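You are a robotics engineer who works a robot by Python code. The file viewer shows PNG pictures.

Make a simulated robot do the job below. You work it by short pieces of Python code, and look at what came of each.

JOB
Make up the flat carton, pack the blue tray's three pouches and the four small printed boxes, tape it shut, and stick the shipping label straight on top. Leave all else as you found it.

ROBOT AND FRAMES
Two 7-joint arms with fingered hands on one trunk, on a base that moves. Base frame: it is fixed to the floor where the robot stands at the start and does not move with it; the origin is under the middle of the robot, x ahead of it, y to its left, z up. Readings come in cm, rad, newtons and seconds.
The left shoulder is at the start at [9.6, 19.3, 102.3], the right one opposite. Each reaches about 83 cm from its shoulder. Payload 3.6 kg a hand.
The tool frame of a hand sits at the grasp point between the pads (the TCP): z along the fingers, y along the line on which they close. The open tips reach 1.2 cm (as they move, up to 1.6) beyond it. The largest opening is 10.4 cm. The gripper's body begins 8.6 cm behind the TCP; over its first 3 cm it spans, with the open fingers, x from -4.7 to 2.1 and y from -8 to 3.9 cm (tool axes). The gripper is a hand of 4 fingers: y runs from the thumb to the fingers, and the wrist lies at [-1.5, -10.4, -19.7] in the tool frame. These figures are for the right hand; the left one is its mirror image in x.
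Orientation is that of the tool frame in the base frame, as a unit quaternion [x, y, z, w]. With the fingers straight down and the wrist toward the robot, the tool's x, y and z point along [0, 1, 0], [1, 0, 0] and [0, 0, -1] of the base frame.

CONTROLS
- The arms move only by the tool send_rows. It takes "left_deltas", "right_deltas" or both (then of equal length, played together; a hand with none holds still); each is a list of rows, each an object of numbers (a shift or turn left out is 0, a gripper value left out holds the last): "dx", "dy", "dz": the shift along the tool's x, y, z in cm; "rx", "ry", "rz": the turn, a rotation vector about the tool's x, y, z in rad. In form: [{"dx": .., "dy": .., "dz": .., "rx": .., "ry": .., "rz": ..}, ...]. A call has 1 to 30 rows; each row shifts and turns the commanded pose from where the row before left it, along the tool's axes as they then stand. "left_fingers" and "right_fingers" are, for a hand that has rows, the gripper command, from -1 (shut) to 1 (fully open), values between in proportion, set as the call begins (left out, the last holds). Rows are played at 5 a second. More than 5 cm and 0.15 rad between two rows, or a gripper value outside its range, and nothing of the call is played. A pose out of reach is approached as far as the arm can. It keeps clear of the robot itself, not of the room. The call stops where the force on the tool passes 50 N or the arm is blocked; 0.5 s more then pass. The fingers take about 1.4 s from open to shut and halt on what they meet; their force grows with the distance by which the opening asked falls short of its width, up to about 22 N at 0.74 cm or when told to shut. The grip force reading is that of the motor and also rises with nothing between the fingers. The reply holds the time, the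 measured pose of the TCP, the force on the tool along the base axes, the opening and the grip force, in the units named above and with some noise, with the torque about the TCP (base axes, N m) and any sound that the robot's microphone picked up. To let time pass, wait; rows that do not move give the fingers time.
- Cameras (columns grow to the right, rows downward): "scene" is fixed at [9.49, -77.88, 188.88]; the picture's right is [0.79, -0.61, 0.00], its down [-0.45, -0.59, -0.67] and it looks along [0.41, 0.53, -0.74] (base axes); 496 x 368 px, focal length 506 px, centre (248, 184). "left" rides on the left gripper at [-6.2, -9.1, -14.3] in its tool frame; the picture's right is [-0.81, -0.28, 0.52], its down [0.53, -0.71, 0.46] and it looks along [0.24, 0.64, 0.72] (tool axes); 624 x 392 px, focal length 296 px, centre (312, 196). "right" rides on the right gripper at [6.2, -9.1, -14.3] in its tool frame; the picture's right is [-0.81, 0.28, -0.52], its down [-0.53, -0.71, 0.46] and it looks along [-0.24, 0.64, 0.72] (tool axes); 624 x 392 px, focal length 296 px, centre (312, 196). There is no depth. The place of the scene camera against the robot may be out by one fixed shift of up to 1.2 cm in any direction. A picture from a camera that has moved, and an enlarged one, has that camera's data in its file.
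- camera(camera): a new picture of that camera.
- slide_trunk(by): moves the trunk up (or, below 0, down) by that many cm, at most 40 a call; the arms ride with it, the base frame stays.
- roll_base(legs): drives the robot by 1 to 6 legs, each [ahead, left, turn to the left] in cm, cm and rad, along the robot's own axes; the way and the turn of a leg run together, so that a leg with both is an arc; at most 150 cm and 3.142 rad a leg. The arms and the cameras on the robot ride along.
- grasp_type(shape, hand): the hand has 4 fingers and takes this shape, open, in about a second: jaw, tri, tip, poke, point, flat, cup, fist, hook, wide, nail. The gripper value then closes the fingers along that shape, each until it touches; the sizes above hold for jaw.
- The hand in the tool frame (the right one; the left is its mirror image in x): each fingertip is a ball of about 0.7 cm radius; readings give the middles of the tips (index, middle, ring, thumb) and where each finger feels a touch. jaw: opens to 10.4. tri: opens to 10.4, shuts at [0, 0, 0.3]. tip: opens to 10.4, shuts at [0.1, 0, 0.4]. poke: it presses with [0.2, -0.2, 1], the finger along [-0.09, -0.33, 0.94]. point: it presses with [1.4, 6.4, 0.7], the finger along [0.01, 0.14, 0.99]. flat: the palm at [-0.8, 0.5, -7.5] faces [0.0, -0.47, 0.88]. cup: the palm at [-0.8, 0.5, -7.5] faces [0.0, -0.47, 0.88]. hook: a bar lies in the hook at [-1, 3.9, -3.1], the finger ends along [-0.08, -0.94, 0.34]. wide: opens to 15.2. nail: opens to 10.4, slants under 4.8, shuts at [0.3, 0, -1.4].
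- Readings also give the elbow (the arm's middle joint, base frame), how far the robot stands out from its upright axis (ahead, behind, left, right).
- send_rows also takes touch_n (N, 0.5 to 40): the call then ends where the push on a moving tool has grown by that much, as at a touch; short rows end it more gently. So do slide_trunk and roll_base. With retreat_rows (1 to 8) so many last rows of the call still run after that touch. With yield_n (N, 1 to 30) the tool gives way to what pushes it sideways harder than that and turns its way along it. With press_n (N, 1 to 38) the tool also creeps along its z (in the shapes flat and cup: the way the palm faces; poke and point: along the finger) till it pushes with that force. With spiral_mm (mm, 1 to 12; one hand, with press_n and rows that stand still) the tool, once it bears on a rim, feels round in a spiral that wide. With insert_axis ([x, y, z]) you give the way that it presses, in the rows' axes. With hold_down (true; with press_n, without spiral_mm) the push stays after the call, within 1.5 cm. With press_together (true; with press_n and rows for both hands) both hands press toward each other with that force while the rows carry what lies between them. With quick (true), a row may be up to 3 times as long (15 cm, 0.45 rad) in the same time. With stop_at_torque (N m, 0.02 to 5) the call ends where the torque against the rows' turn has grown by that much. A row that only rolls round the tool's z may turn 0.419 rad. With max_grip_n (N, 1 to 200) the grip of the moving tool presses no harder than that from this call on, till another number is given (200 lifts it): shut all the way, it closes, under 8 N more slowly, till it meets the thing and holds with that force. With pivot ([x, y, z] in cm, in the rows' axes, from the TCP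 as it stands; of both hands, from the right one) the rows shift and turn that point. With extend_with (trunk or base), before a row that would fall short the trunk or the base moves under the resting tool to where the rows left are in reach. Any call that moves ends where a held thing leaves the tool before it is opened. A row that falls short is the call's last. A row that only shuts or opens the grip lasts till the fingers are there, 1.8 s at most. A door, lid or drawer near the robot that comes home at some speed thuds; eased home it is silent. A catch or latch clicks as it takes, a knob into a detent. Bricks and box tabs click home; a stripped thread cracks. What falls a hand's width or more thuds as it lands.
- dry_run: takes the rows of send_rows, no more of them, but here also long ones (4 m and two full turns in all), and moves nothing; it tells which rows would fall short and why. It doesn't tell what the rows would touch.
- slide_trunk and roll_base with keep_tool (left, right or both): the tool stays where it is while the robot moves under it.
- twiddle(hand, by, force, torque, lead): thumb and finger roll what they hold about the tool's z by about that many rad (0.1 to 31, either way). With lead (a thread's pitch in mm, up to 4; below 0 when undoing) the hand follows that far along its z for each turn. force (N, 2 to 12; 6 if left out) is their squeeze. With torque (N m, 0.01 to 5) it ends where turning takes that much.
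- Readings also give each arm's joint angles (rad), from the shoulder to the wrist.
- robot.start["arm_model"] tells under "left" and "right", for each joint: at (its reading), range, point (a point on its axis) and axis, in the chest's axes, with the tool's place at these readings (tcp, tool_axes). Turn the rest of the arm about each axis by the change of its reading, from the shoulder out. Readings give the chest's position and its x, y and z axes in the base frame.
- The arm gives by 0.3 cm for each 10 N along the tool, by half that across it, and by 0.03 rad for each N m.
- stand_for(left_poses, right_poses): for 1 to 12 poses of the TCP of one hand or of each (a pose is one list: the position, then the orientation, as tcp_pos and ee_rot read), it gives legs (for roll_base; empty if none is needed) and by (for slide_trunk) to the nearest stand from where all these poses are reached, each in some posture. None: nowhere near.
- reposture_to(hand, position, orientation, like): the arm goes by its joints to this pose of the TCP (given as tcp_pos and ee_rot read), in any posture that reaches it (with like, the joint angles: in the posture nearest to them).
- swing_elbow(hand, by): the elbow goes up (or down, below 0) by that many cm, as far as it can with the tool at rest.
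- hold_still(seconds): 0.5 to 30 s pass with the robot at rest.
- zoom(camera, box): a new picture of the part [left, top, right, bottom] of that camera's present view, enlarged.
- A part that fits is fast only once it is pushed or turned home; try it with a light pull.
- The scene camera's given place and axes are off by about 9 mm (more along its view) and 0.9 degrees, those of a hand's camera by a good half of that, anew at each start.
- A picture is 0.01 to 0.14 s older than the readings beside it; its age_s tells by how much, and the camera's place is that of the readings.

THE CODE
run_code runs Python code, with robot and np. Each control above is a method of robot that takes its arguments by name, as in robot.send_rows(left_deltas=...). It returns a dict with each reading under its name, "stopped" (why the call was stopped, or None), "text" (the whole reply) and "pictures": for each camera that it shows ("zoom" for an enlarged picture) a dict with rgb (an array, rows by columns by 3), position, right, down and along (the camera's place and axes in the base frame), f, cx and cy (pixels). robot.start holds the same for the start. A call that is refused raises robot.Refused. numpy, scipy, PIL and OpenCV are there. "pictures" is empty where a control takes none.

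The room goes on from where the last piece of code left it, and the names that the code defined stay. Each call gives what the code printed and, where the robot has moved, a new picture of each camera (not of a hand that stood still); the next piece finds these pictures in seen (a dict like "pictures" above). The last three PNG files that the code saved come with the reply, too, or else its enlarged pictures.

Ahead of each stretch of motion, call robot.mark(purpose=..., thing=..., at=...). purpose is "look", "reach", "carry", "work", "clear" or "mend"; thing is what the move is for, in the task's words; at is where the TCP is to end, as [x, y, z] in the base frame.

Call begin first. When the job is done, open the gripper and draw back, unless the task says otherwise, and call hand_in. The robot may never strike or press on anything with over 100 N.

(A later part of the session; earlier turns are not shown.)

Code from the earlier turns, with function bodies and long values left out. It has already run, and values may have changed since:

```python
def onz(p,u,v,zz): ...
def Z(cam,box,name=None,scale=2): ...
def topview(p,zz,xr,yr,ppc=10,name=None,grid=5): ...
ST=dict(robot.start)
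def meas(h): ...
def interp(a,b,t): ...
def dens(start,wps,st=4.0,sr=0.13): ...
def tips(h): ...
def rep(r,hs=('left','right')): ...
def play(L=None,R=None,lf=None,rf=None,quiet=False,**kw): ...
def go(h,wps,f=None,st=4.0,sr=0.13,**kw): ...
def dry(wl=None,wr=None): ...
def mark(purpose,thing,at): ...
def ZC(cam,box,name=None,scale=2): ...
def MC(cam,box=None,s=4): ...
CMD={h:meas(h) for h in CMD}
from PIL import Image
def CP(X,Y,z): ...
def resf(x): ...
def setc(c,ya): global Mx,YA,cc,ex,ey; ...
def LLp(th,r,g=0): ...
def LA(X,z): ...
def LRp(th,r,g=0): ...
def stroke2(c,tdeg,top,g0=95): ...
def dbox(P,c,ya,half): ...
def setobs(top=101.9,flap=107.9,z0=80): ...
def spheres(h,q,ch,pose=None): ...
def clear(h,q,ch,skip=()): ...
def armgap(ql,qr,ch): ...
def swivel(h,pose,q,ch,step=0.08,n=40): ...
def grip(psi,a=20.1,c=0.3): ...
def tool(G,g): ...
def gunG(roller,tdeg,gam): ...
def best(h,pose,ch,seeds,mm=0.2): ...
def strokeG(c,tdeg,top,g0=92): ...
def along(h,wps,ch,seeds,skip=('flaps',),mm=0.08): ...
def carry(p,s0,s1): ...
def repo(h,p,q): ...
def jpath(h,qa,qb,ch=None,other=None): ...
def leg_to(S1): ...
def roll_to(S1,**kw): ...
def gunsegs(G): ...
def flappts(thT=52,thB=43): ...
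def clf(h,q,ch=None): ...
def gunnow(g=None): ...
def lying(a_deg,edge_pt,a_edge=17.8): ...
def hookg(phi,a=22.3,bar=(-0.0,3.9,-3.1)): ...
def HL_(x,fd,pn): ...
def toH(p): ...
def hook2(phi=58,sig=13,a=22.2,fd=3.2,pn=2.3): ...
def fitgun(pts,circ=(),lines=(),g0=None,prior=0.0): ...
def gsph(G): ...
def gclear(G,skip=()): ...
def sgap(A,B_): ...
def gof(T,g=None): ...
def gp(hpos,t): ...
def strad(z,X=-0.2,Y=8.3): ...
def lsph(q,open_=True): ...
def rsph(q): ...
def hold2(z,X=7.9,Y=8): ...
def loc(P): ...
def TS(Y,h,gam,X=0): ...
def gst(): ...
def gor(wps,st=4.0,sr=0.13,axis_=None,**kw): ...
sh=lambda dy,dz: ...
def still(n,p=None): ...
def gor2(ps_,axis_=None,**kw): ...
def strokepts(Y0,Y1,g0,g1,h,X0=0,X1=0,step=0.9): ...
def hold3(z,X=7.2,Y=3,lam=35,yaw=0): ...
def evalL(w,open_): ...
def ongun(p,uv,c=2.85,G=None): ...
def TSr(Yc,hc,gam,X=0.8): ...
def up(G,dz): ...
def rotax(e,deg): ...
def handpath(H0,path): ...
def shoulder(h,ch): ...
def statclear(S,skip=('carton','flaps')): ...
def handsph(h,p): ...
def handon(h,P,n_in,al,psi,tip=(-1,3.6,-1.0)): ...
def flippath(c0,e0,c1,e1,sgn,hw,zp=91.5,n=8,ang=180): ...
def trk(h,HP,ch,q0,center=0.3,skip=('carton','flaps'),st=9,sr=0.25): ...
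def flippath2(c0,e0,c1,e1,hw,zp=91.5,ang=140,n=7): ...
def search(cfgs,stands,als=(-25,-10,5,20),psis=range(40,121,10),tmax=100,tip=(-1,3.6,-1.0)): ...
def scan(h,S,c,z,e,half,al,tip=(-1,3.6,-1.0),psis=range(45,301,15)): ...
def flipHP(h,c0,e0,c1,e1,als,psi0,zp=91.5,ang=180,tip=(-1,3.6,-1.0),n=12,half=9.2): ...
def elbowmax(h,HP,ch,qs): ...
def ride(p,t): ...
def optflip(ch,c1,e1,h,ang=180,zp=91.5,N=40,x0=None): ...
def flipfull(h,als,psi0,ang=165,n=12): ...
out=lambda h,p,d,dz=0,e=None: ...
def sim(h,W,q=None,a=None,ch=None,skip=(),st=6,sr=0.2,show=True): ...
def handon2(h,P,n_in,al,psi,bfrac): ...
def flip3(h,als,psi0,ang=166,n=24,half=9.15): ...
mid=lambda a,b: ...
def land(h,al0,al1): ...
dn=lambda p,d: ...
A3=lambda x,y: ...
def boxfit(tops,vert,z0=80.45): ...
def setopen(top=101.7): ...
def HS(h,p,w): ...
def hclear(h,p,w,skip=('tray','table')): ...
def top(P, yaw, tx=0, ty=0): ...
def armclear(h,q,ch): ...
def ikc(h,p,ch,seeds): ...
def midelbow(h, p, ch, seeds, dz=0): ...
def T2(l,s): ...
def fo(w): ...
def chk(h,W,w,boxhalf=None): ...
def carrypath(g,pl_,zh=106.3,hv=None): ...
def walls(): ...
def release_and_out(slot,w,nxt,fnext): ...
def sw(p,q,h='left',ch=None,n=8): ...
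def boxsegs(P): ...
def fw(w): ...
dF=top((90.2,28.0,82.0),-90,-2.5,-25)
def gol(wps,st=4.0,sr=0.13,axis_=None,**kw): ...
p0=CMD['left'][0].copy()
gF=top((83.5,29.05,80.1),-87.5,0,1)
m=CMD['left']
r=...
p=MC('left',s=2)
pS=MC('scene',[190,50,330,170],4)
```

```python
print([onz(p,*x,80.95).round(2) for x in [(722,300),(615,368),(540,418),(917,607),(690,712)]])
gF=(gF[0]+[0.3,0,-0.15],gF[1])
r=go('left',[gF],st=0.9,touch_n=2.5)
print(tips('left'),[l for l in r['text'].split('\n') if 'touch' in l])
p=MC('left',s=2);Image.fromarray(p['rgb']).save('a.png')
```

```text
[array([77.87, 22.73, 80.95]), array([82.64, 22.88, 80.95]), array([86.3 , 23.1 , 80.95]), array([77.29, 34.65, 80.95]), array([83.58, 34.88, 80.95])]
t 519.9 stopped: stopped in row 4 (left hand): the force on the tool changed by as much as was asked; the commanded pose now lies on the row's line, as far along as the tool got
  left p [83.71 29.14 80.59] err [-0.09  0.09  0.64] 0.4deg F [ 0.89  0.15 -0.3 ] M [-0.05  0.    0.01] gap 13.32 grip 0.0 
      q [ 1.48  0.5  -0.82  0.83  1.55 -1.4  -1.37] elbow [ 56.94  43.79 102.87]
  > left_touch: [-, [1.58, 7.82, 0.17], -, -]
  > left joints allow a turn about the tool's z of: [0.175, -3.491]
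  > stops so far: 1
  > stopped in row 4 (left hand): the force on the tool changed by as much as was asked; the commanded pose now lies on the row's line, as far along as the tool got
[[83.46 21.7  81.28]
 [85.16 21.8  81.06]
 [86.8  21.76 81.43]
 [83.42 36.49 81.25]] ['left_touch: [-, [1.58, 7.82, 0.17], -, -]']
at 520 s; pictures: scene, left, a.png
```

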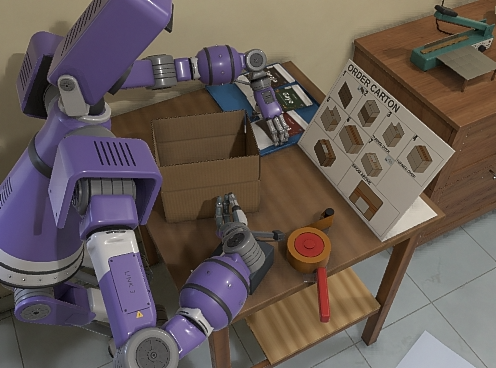

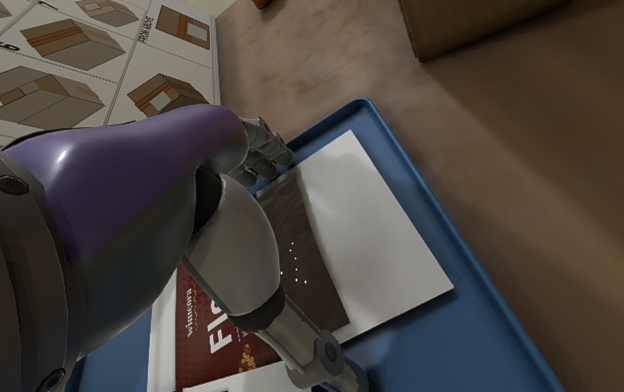

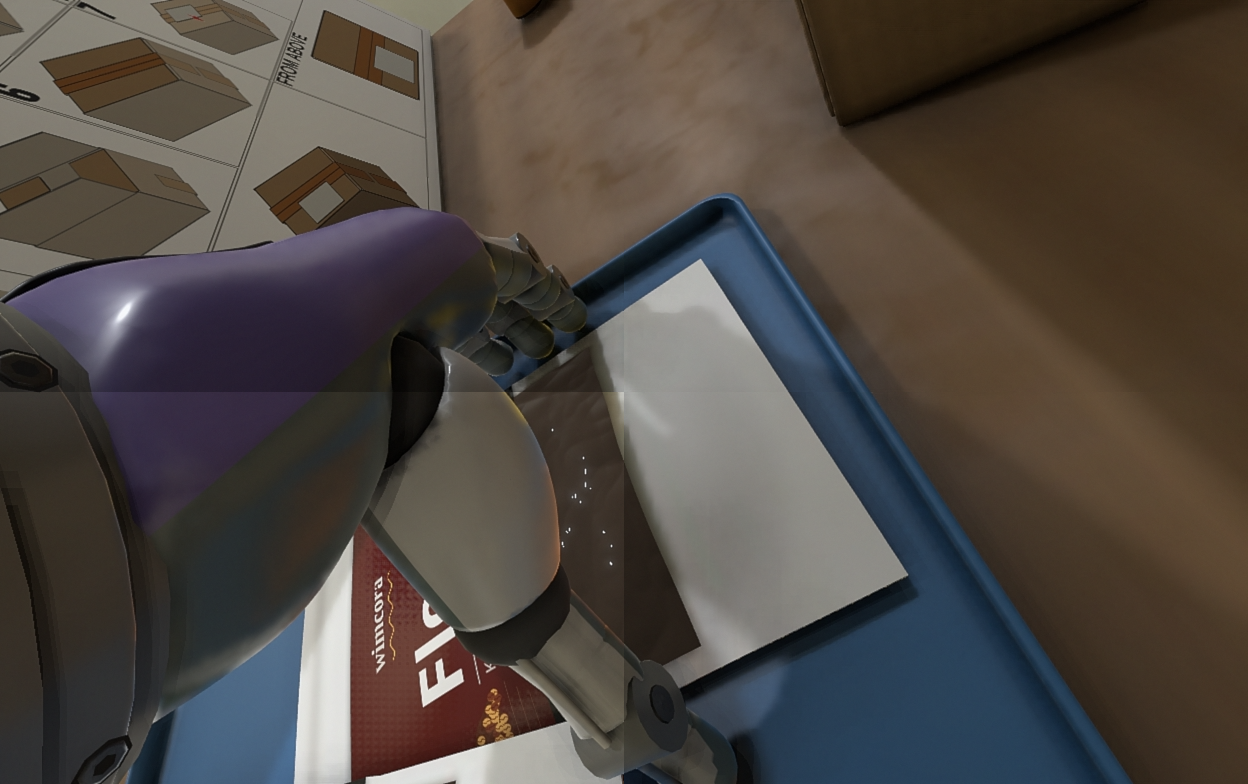

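```python
CMD['left']=(meas('left')[0],gF[1]);p0=CMD['left'][0].copy()
r=play(L=[(p0+[0,0,0.15],gF[1]),(p0+[0,0,0.35],gF[1]),(p0+[0,0,0.45],gF[1]),(p0+[0,0,0.45],gF[1])],lf=fw(11.0),max_grip_n=5,press_n=3)
CMD['left']=(meas('left')[0],gF[1])
print(ST['left_fingertips'],tips('left'))
p=MC('left',s=2);Image.fromarray(p['rgb']).save('a.png');pz2=ZC('scene',[235,95,315,160],'b.png',2)
```

```text
t 521.0 stopped: None
  left p [83.72 29.16 81.14] err [0.01 0.02 0.1 ] 0.5deg F [-0.51 -0.59  3.1 ] M [-0.16 -0.04 -0.06] gap 11.98 grip 4.4 
      q [ 1.49  0.5  -0.81  0.84  1.56 -1.4  -1.36] elbow [ 56.53  44.02 103.09]
  > left_touch: [-, [1.5, 7.05, 0.59], -, [0.05, -6.3, 0.57]]
  > left joints allow a turn about the tool's z of: [0.175, -3.491]
  > stops so far: 1
[[-0.56, 6.49, -0.11], [1.1, 6.7, -0.1], [2.75, 6.36, -0.19], [-0.01, -6.23, -0.22]] [[83.42 22.65 81.31]
 [85.09 22.51 81.27]
 [86.72 22.92 81.32]
 [83.47 35.39 81.31]]
at 521 s; pictures: scene, left, a.png, b.png
```

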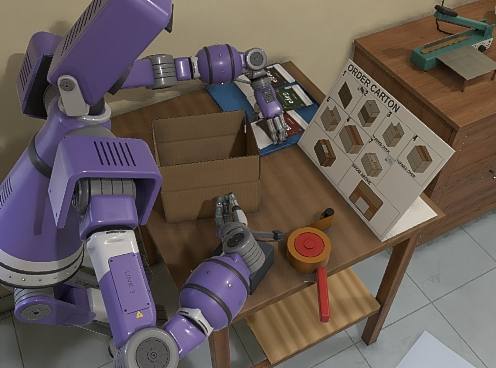

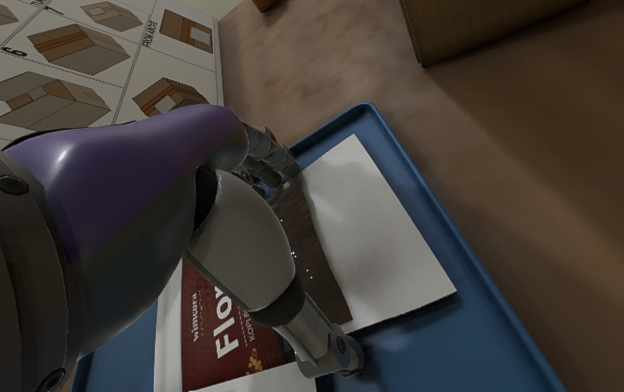

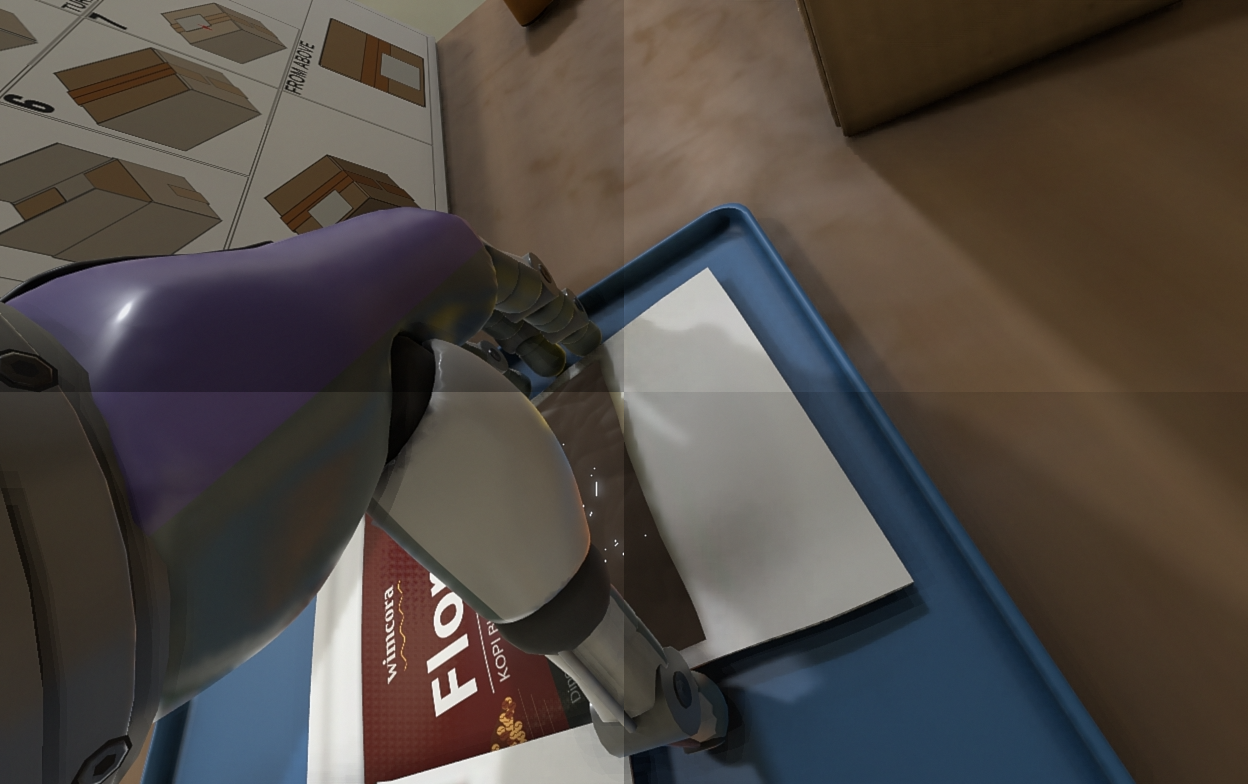

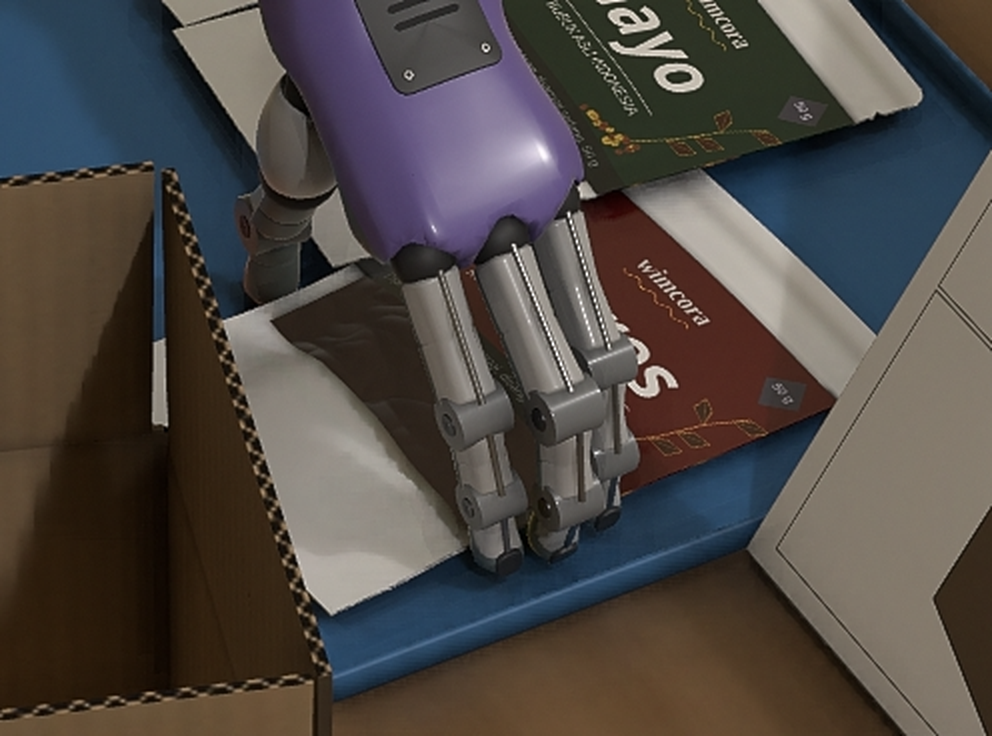

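```python
p0=CMD['left'][0].copy()
r=play(L=[(p0+[0,0,0.12],gF[1]),(p0+[0,0,0.25],gF[1]),(p0+[0,0,0.3],gF[1]),(p0+[0,0,0.3],gF[1]),(p0+[0,0,0.3],gF[1])],lf=fw(9.0),max_grip_n=7.5,press_n=1.5)
CMD['left']=(meas('left')[0],gF[1])
print(ST['left_fingertips'],tips('left'))
p=MC('left',s=2);Image.fromarray(p['rgb']).save('a.png');pz2=ZC('scene',[235,95,315,160],'b.png',2)
```

```text
t 522.8 stopped: None
  left p [83.61 29.18 81.31] err [-0.11  0.02 -0.13] 0.4deg F [ 0.31 -0.05  4.1 ] M [-0.06 -0.03  0.02] gap 11.17 grip 7.6 
      q [ 1.49  0.51 -0.81  0.85  1.55 -1.41 -1.35] elbow [ 56.94  44.16 103.18]
  > left_mean force: [0.05, -0.45, 3.13]
  > left_touch: [-, [1.5, 6.51, 0.95], -, -]
  > right_mean force: [-0.05, -0.24, -0.02]
  > left joints allow a turn about the tool's z of: [0.175, -3.491]
  > stops so far: 1
[[-0.63, 6.21, 0.18], [1.12, 6.19, 0.21], [2.78, 5.81, -0.01], [0.03, -5.61, 0.07]] [[83.24 22.95 81.18]
 [84.99 23.04 81.11]
 [86.63 23.49 81.29]
 [83.41 34.79 81.21]]
at 523 s; pictures: scene, left, a.png, b.png
```

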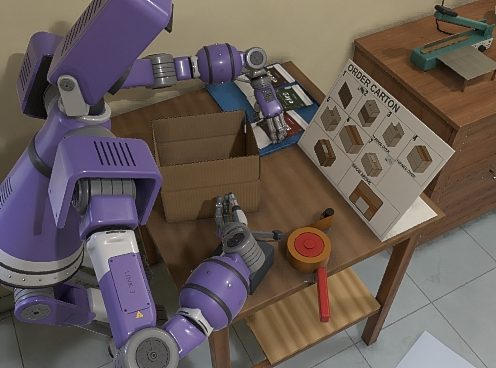

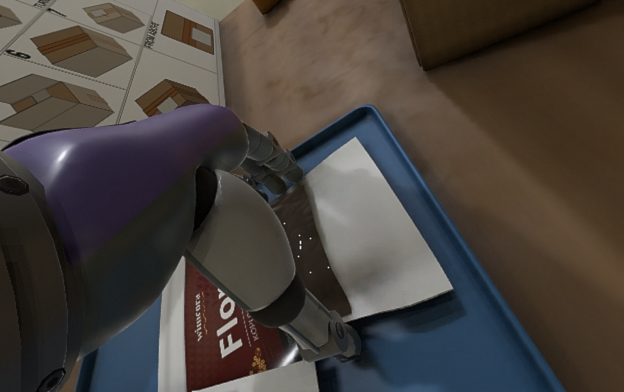

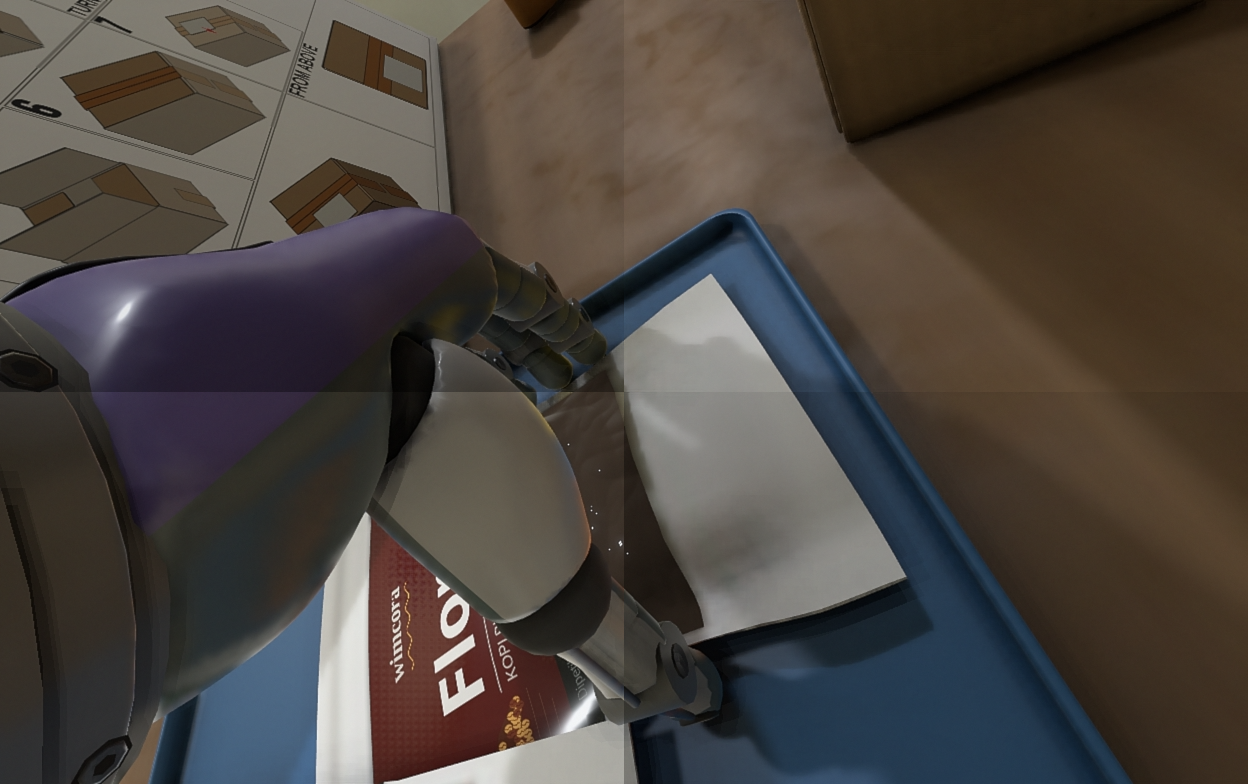

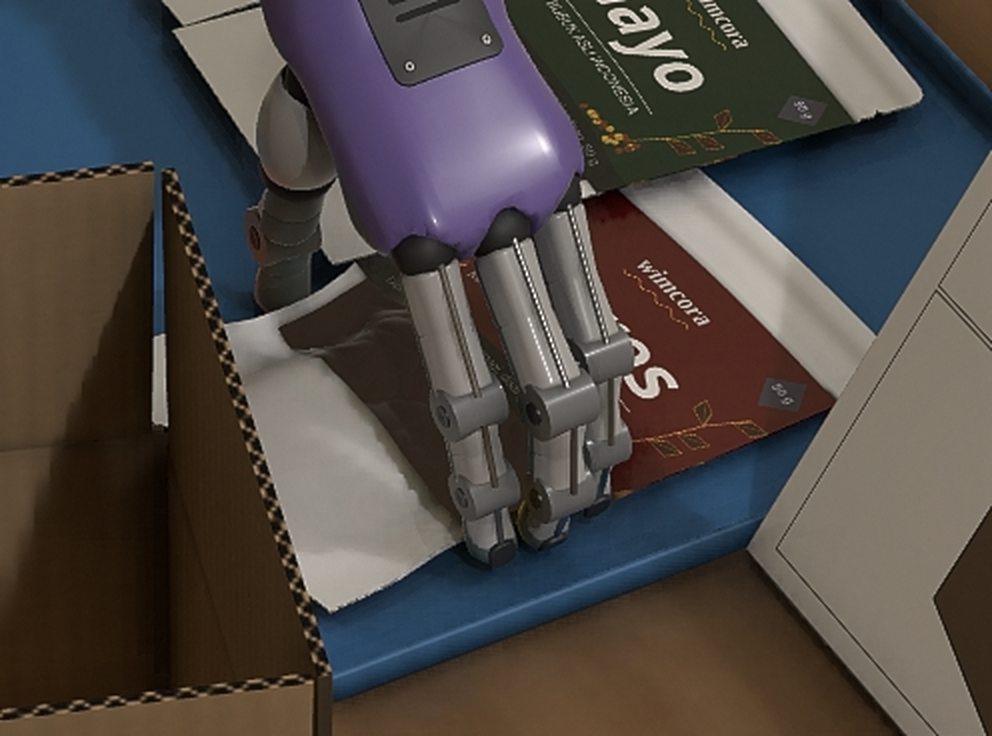

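```python
a=Z('left',[235,140,339,215]);b=Z('left',[290,290,394,365])
Image.fromarray(a['rgb']).save('a.png');Image.fromarray(b['rgb']).save('b.png')
pz=Z('scene',[258,125,300,157],'c.png',2)
```

```text
at 523 s; pictures: a.png, b.png, c.png
```

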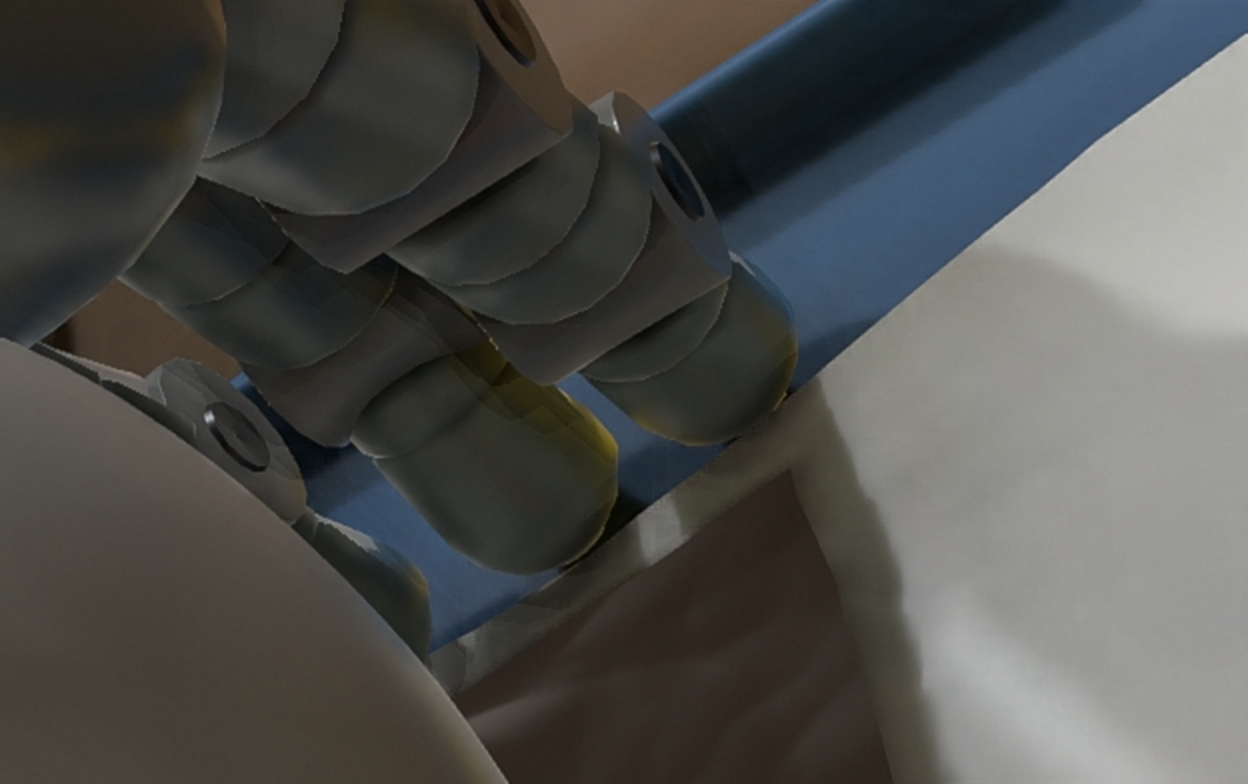

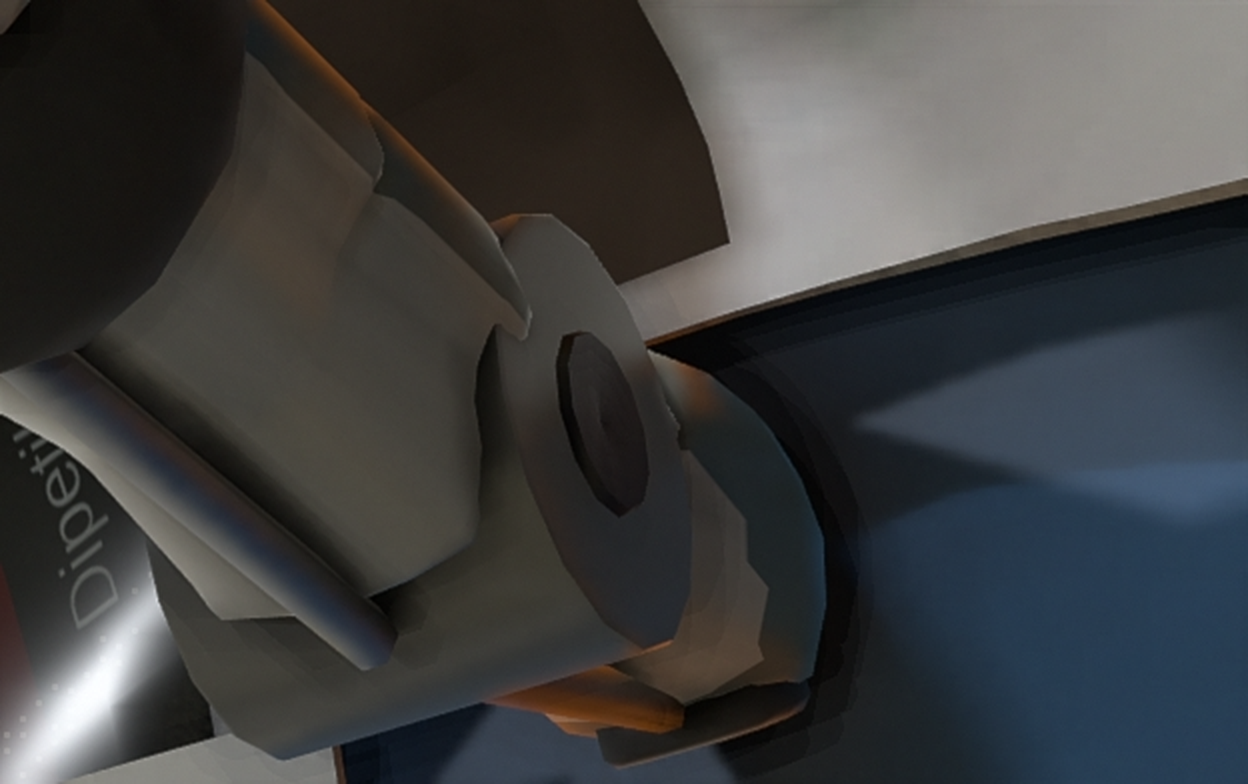

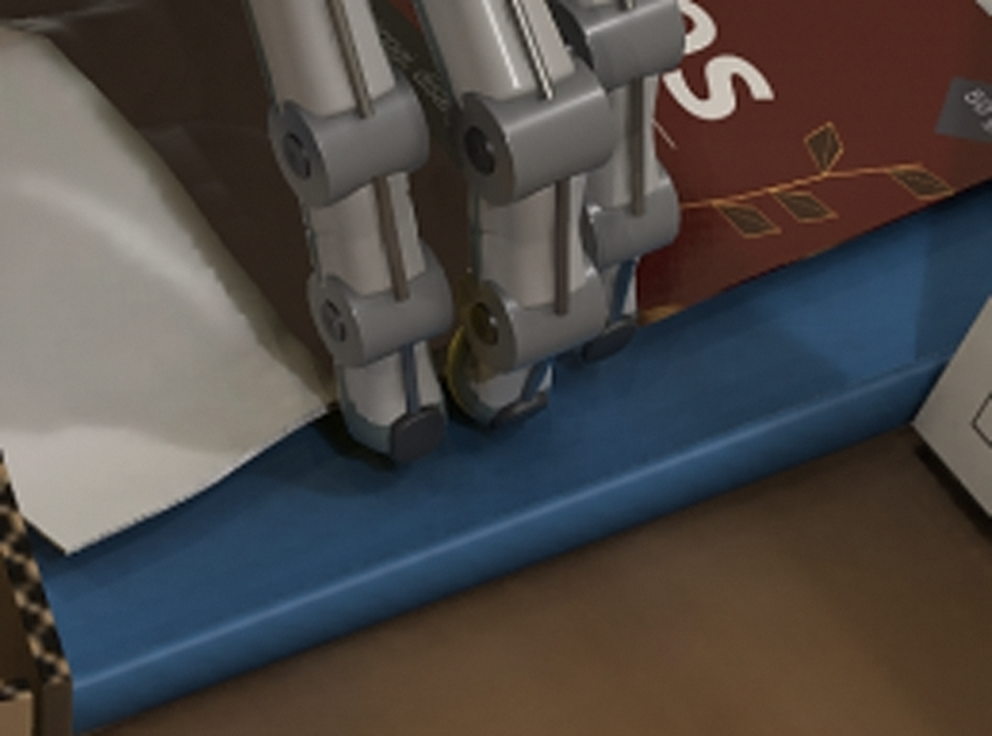

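```python
p0=CMD['left'][0].copy()
mark('carry','Flores pouch',CP(0,2,86.5))
r=play(L=[(p0+[0,0,0.1],gF[1]),(p0+[0,0,0.2],gF[1]),(p0+[0,0,0.25],gF[1]),(p0+[0,0,0.4],gF[1]),(p0+[0,-0.1,0.9],gF[1]),(p0+[-0.1,-0.3,1.6],gF[1]),(p0+[-0.2,-0.6,2.4],gF[1]),(p0+[-0.3,-0.9,3.2],gF[1])],lf=fw(8.0),max_grip_n=11)
print(ST['left_fingertips'],tips('left'))
p=MC('left',s=2);Image.fromarray(p['rgb']).save('a.png');pz2=ZC('scene',[235,95,315,160],'b.png',2)
```

```text
t 525.0 stopped: stopped in row 8 (left hand): the held thing left the tool; the commanded pose is now the measured one
  left p [83.61 28.47 83.51] err [ 0.3   0.19 -1.  ] 0.5deg F [0.2  0.03 0.3 ] M [-0.02 -0.01  0.01] gap 8.15 grip 0.2 
      q [ 1.5   0.53 -0.81  0.93  1.55 -1.44 -1.28] elbow [ 56.68  44.39 104.12]
  > left joints allow a turn about the tool's z of: [0.349, -2.793]
  > stops so far: 1
  > stopped in row 8 (left hand): the held thing left the tool; the commanded pose is now the measured one
[[-0.57, 4.7, 0.42], [1.08, 4.63, 0.39], [2.71, 4.79, 0.05], [0.03, -4.78, 0.38]] [[83.23 23.75 83.12]
 [84.87 23.89 83.11]
 [86.52 23.8  83.41]
 [83.43 33.25 83.11]]
at 525 s; pictures: scene, left, a.png, b.png
```

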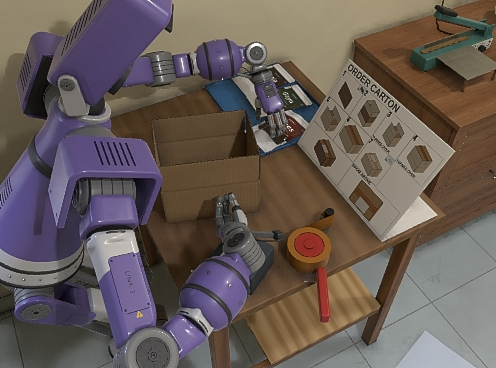

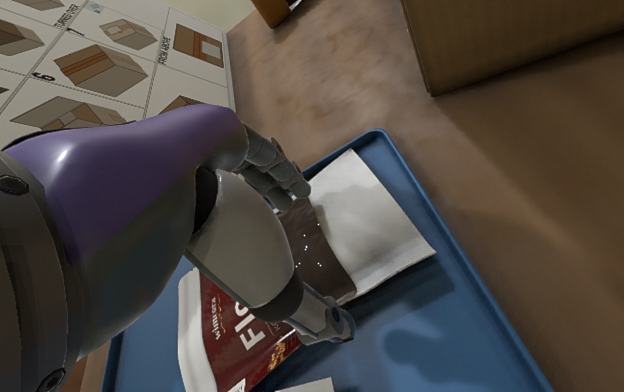

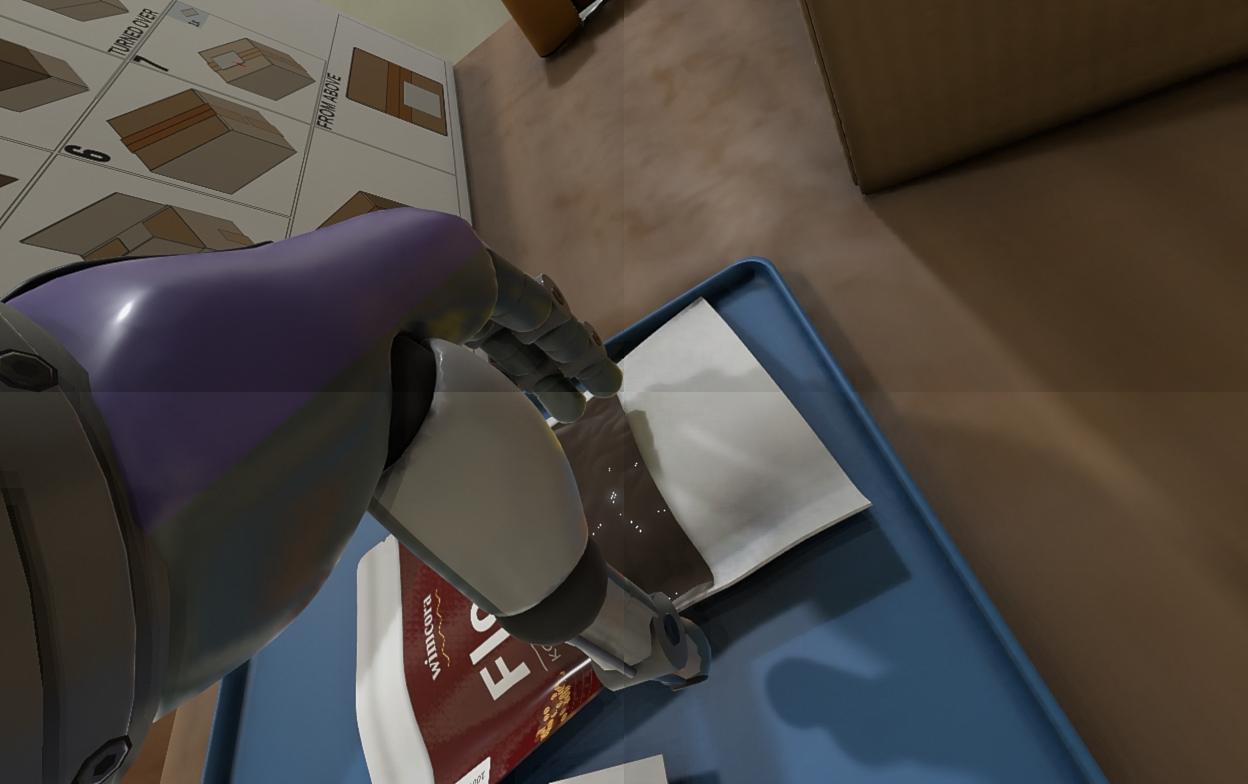

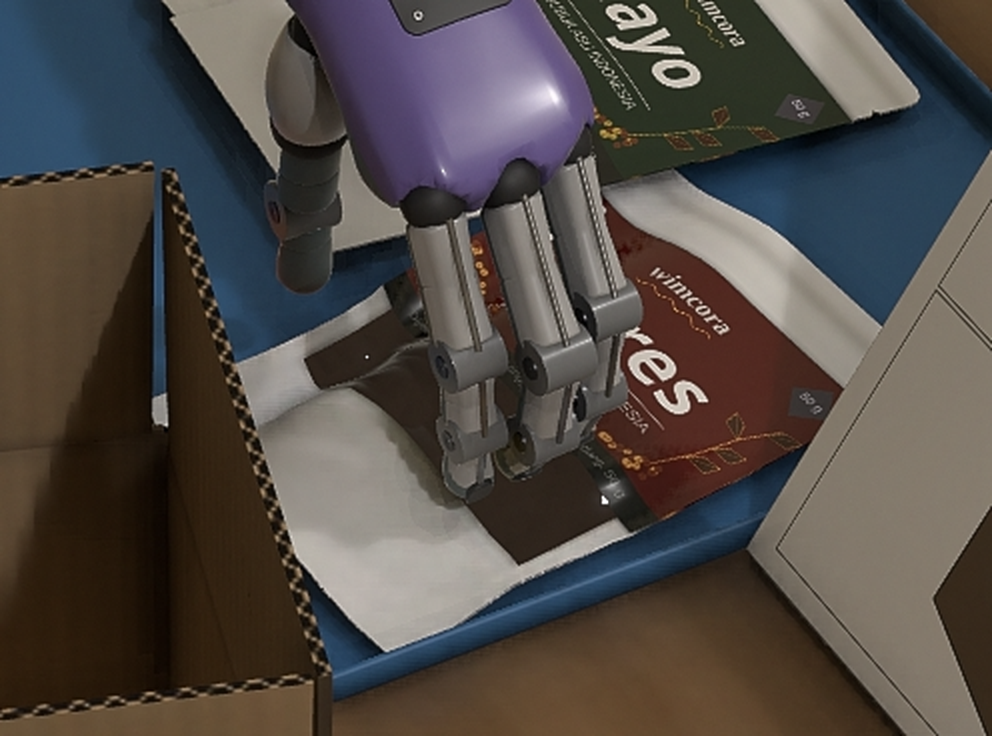

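```python
CMD['left']=meas('left')
p=MC('left',s=2);Image.fromarray(p['rgb']).save('a.png')
pS=MC('scene',[190,50,330,170],4);topview(pS,81.0,(72,110),(15,63),ppc=22,name='b.png')
pr=ZC('right',[20,110,200,250],'c.png',2)
for nm,x in dict(nr=(702,297),nl=(870,503),l1=(714,590),l2=(600,690),r1=(620,362),fr=(390,535)).items():print(nm,onz(p,*x,80.95).round(1),onz(p,*x,82).round(1))
```

```text
nr [78.9 20.7 81. ] [78.8 21.8 82. ]
nl [77.3 31.1 81. ] [77.3 31.6 82. ]
l1 [82.5 31.5 81. ] [82.1 31.9 82. ]
l2 [86.9 32.8 81. ] [86.3 33.1 82. ]
r1 [83.  21.5 81. ] [82.6 22.5 82. ]
fr [95.8 23.2 81. ] [94.6 24.1 82. ]
at 525 s; pictures: a.png, b.png, c.png
```

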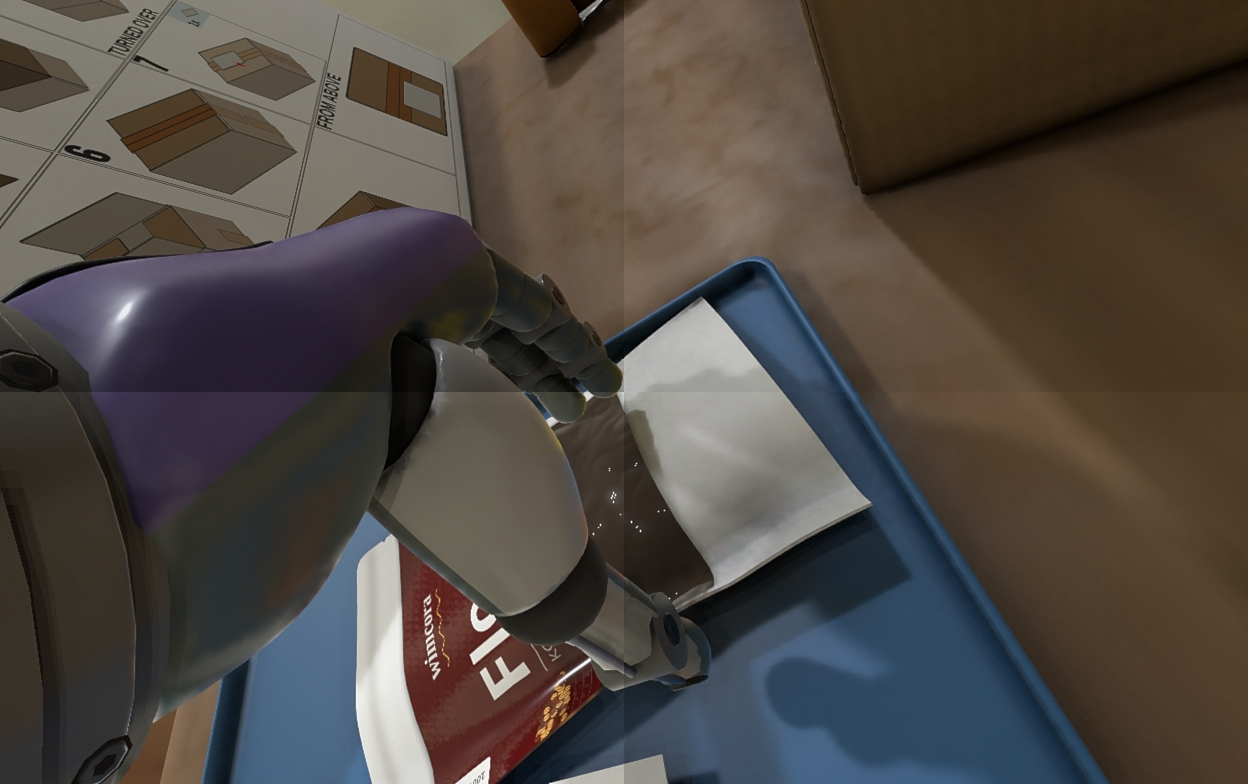

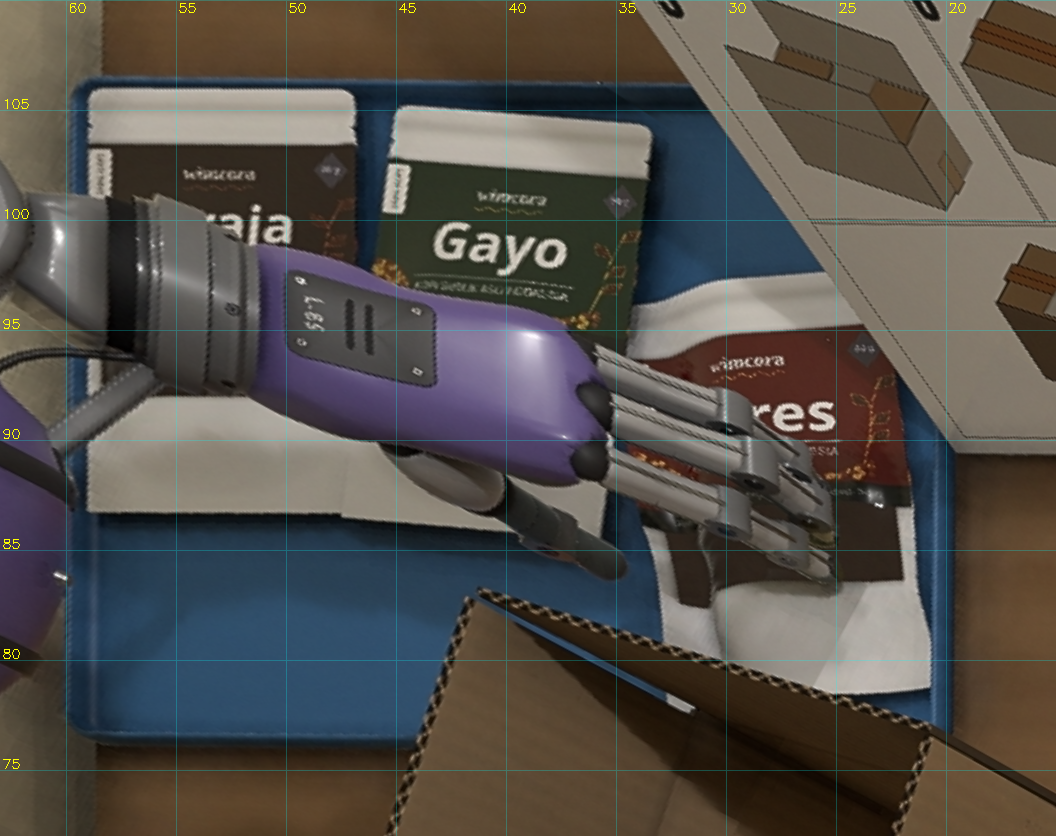

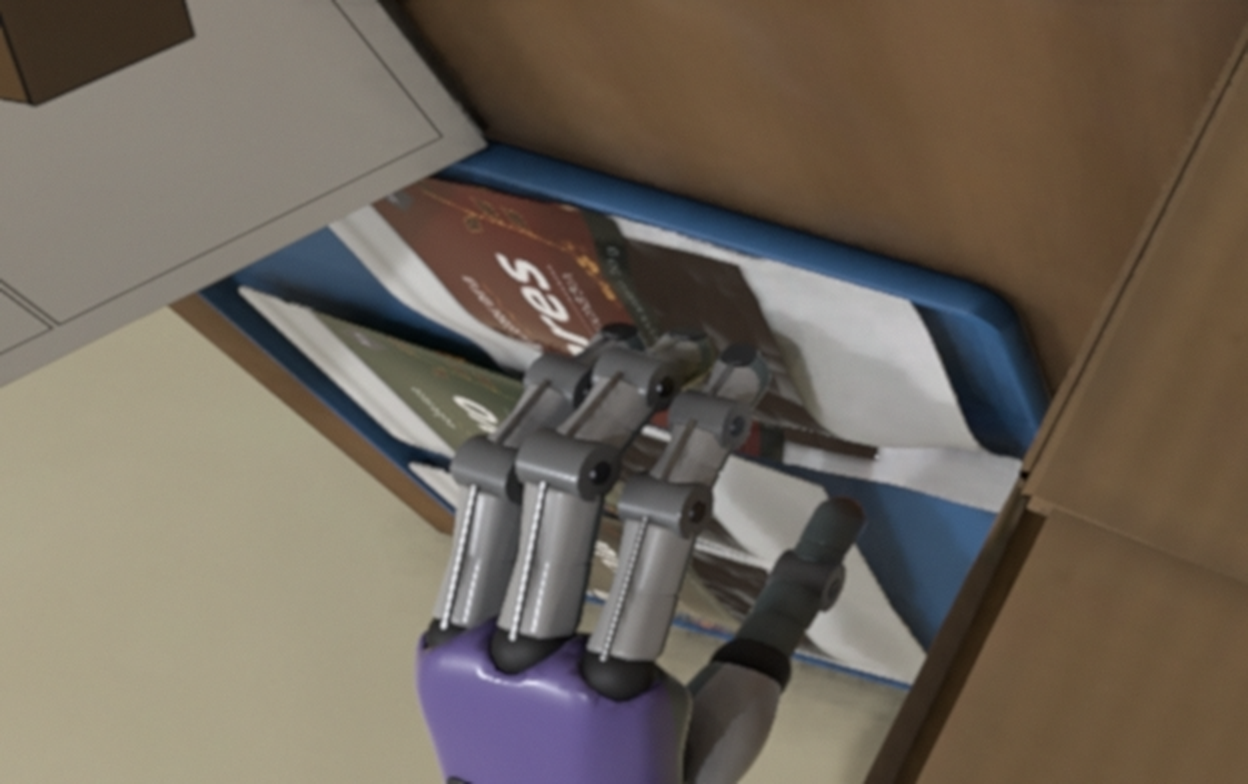

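```python
gP=top((84.9,30.6,81.0),-82,-1.5,-2)
m=CMD['left'];d=dry([(gP[0]+[0,0,2.8],gP[1]),gP])
mark('mend','Flores pouch',gP[0])
r=go('left',[(gP[0]+[0,0,3.0],gP[1])],f=fw(5.5),st=1.0,quiet=True)
print(tips('left'))
r=go('left',[gP],st=0.9,touch_n=3)
print(tips('left'),[l for l in r['text'].split('\n') if 'touch' in l])
p=MC('left',s=2);Image.fromarray(p['rgb']).save('a.png');pz2=ZC('scene',[235,95,315,160],'b.png',2)
```

```text
every row is in reach
left fingertips at the last pose, as now bent (base frame): [[88.0, 11.4, 80.7], [89.7, 11.4, 80.8], [91.3, 11.4, 81.2], [88.8, 20.9, 80.6]]
[[84.45 27.13 83.59]
 [86.15 27.44 83.66]
 [87.84 27.65 84.07]
 [84.15 34.21 83.49]]
t 528.5 stopped: stopped in row 4 (left hand): the force on the tool changed by as much as was asked; the commanded pose now lies on the row's line, as far along as the tool got
  left p [84.92 30.62 81.96] err [0.02 0.02 0.96] 0.2deg F [ 0.71 -0.59  2.6 ] M [-0.06 -0.02 -0.05] gap 5.51 grip 0.1 
      q [ 1.44  0.56 -0.76  0.94  1.53 -1.33 -1.29] elbow [ 55.62  45.96 102.85]
  > left joints allow a turn about the tool's z of: [0.349, -3.491]
  > stops so far: 1
  > stopped in row 4 (left hand): the force on the tool changed by as much as was asked; the commanded pose now lies on the row's line, as far along as the tool got
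[[84.77 27.04 81.64]
 [86.47 27.36 81.71]
 [88.16 27.56 82.12]
 [84.47 34.12 81.52]] []
at 528 s; pictures: scene, left, a.png, b.png
```

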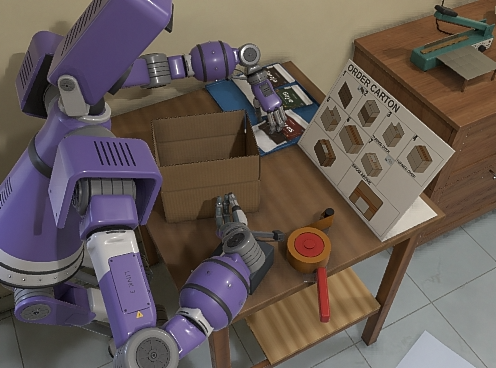

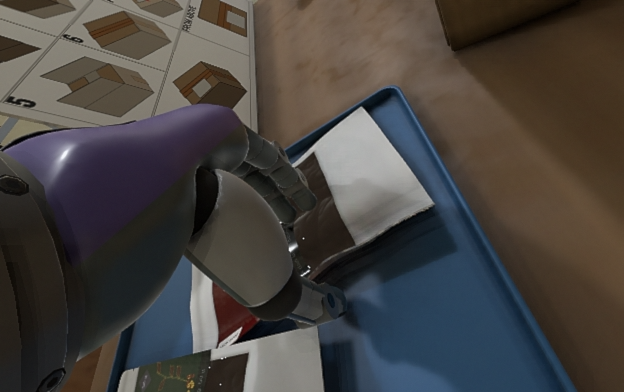

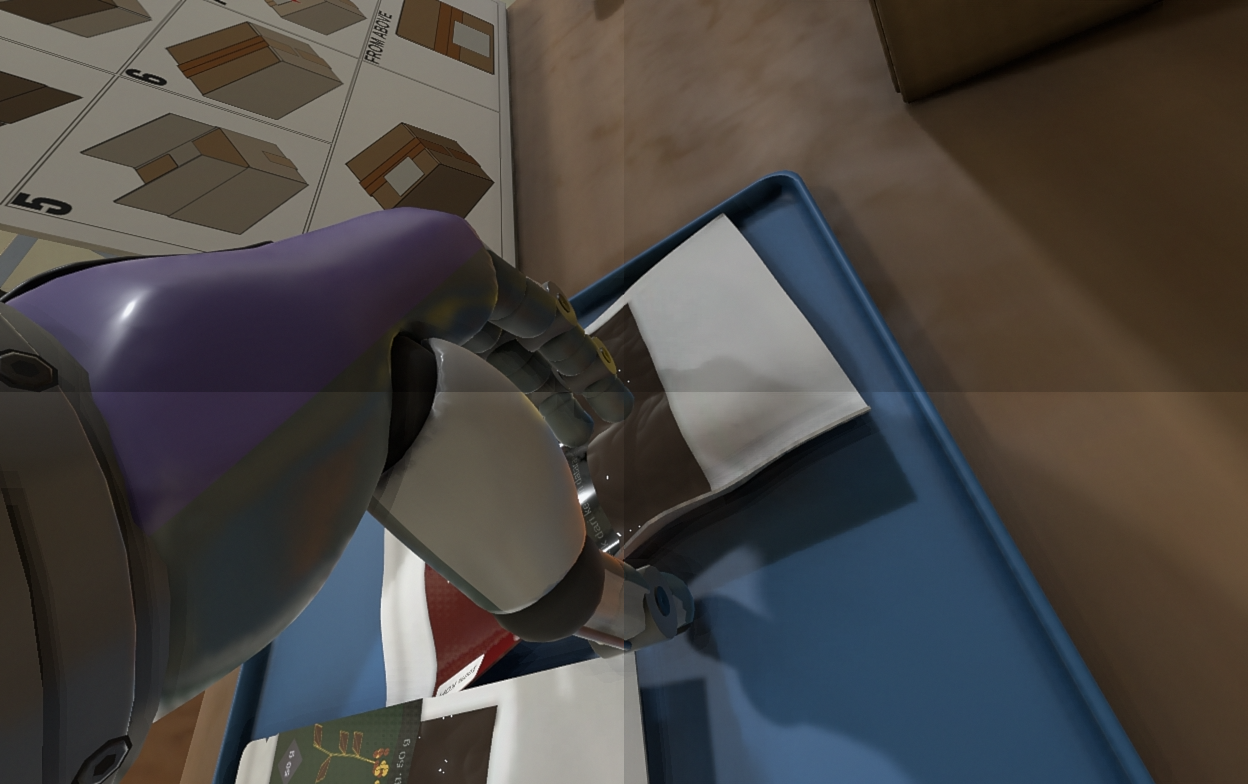

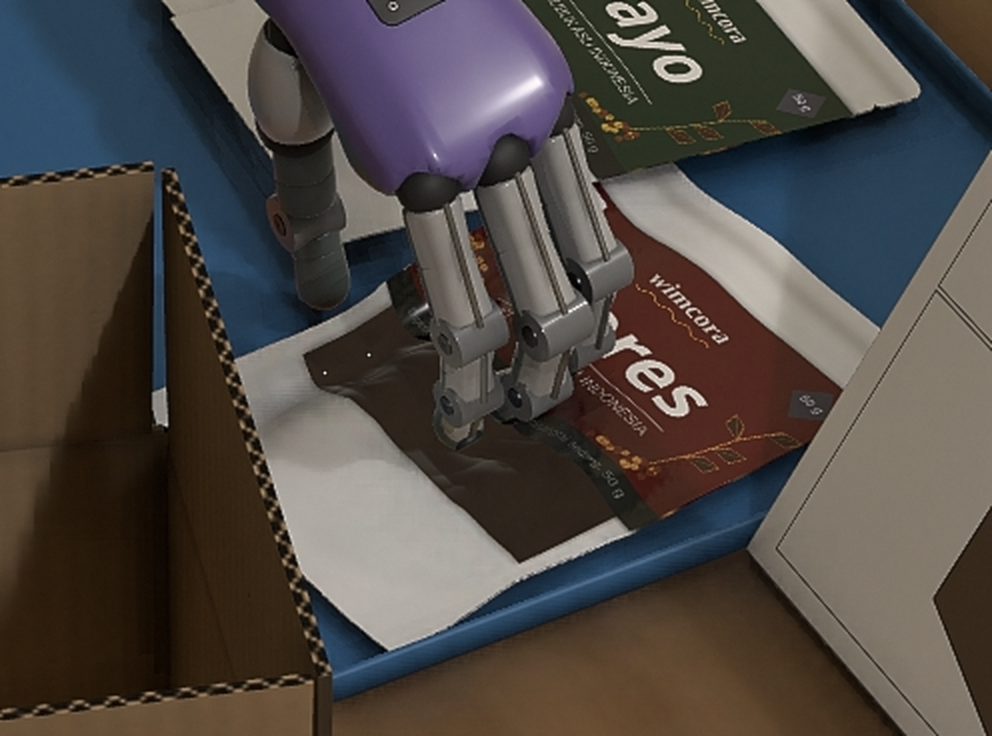

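```python
CMD['left']=(meas('left')[0],gP[1]);c=CMD['left']
r=play(L=[c]*6,lf=-1,max_grip_n=15,press_n=4)
CMD['left']=(meas('left')[0],gP[1])
print(ST['left_fingertips'],tips('left'))
p=MC('left',s=2);Image.fromarray(p['rgb']).save('a.png');pz2=ZC('scene',[235,95,315,160],'b.png',2)
```

```text
t 531.2 stopped: None
  left p [84.85 30.62 81.99] err [-0.07 -0.    0.03] 0.1deg F [-0.03 -1.02  3.2 ] M [ 0.02  0.01 -0.03] gap 0.49 grip 15.0 
      q [ 1.44  0.56 -0.76  0.93  1.53 -1.33 -1.29] elbow [ 55.72  45.66 102.39]
  > left_mean force: [-0.27, -0.58, 3.64]
  > right_mean force: [-0.14, -0.13, 0.02]
  > left joints allow a turn about the tool's z of: [0.349, -3.491]
  > stops so far: 1
[[-0.5, 0.02, 0.19], [1.09, 0.89, 0.39], [2.7, 0.06, -0.02], [0.05, -0.83, 0.09]] [[84.37 30.53 81.78]
 [86.07 29.88 81.66]
 [87.53 30.94 82.11]
 [84.79 31.45 81.88]]
at 531 s; pictures: scene, left, a.png, b.png
```

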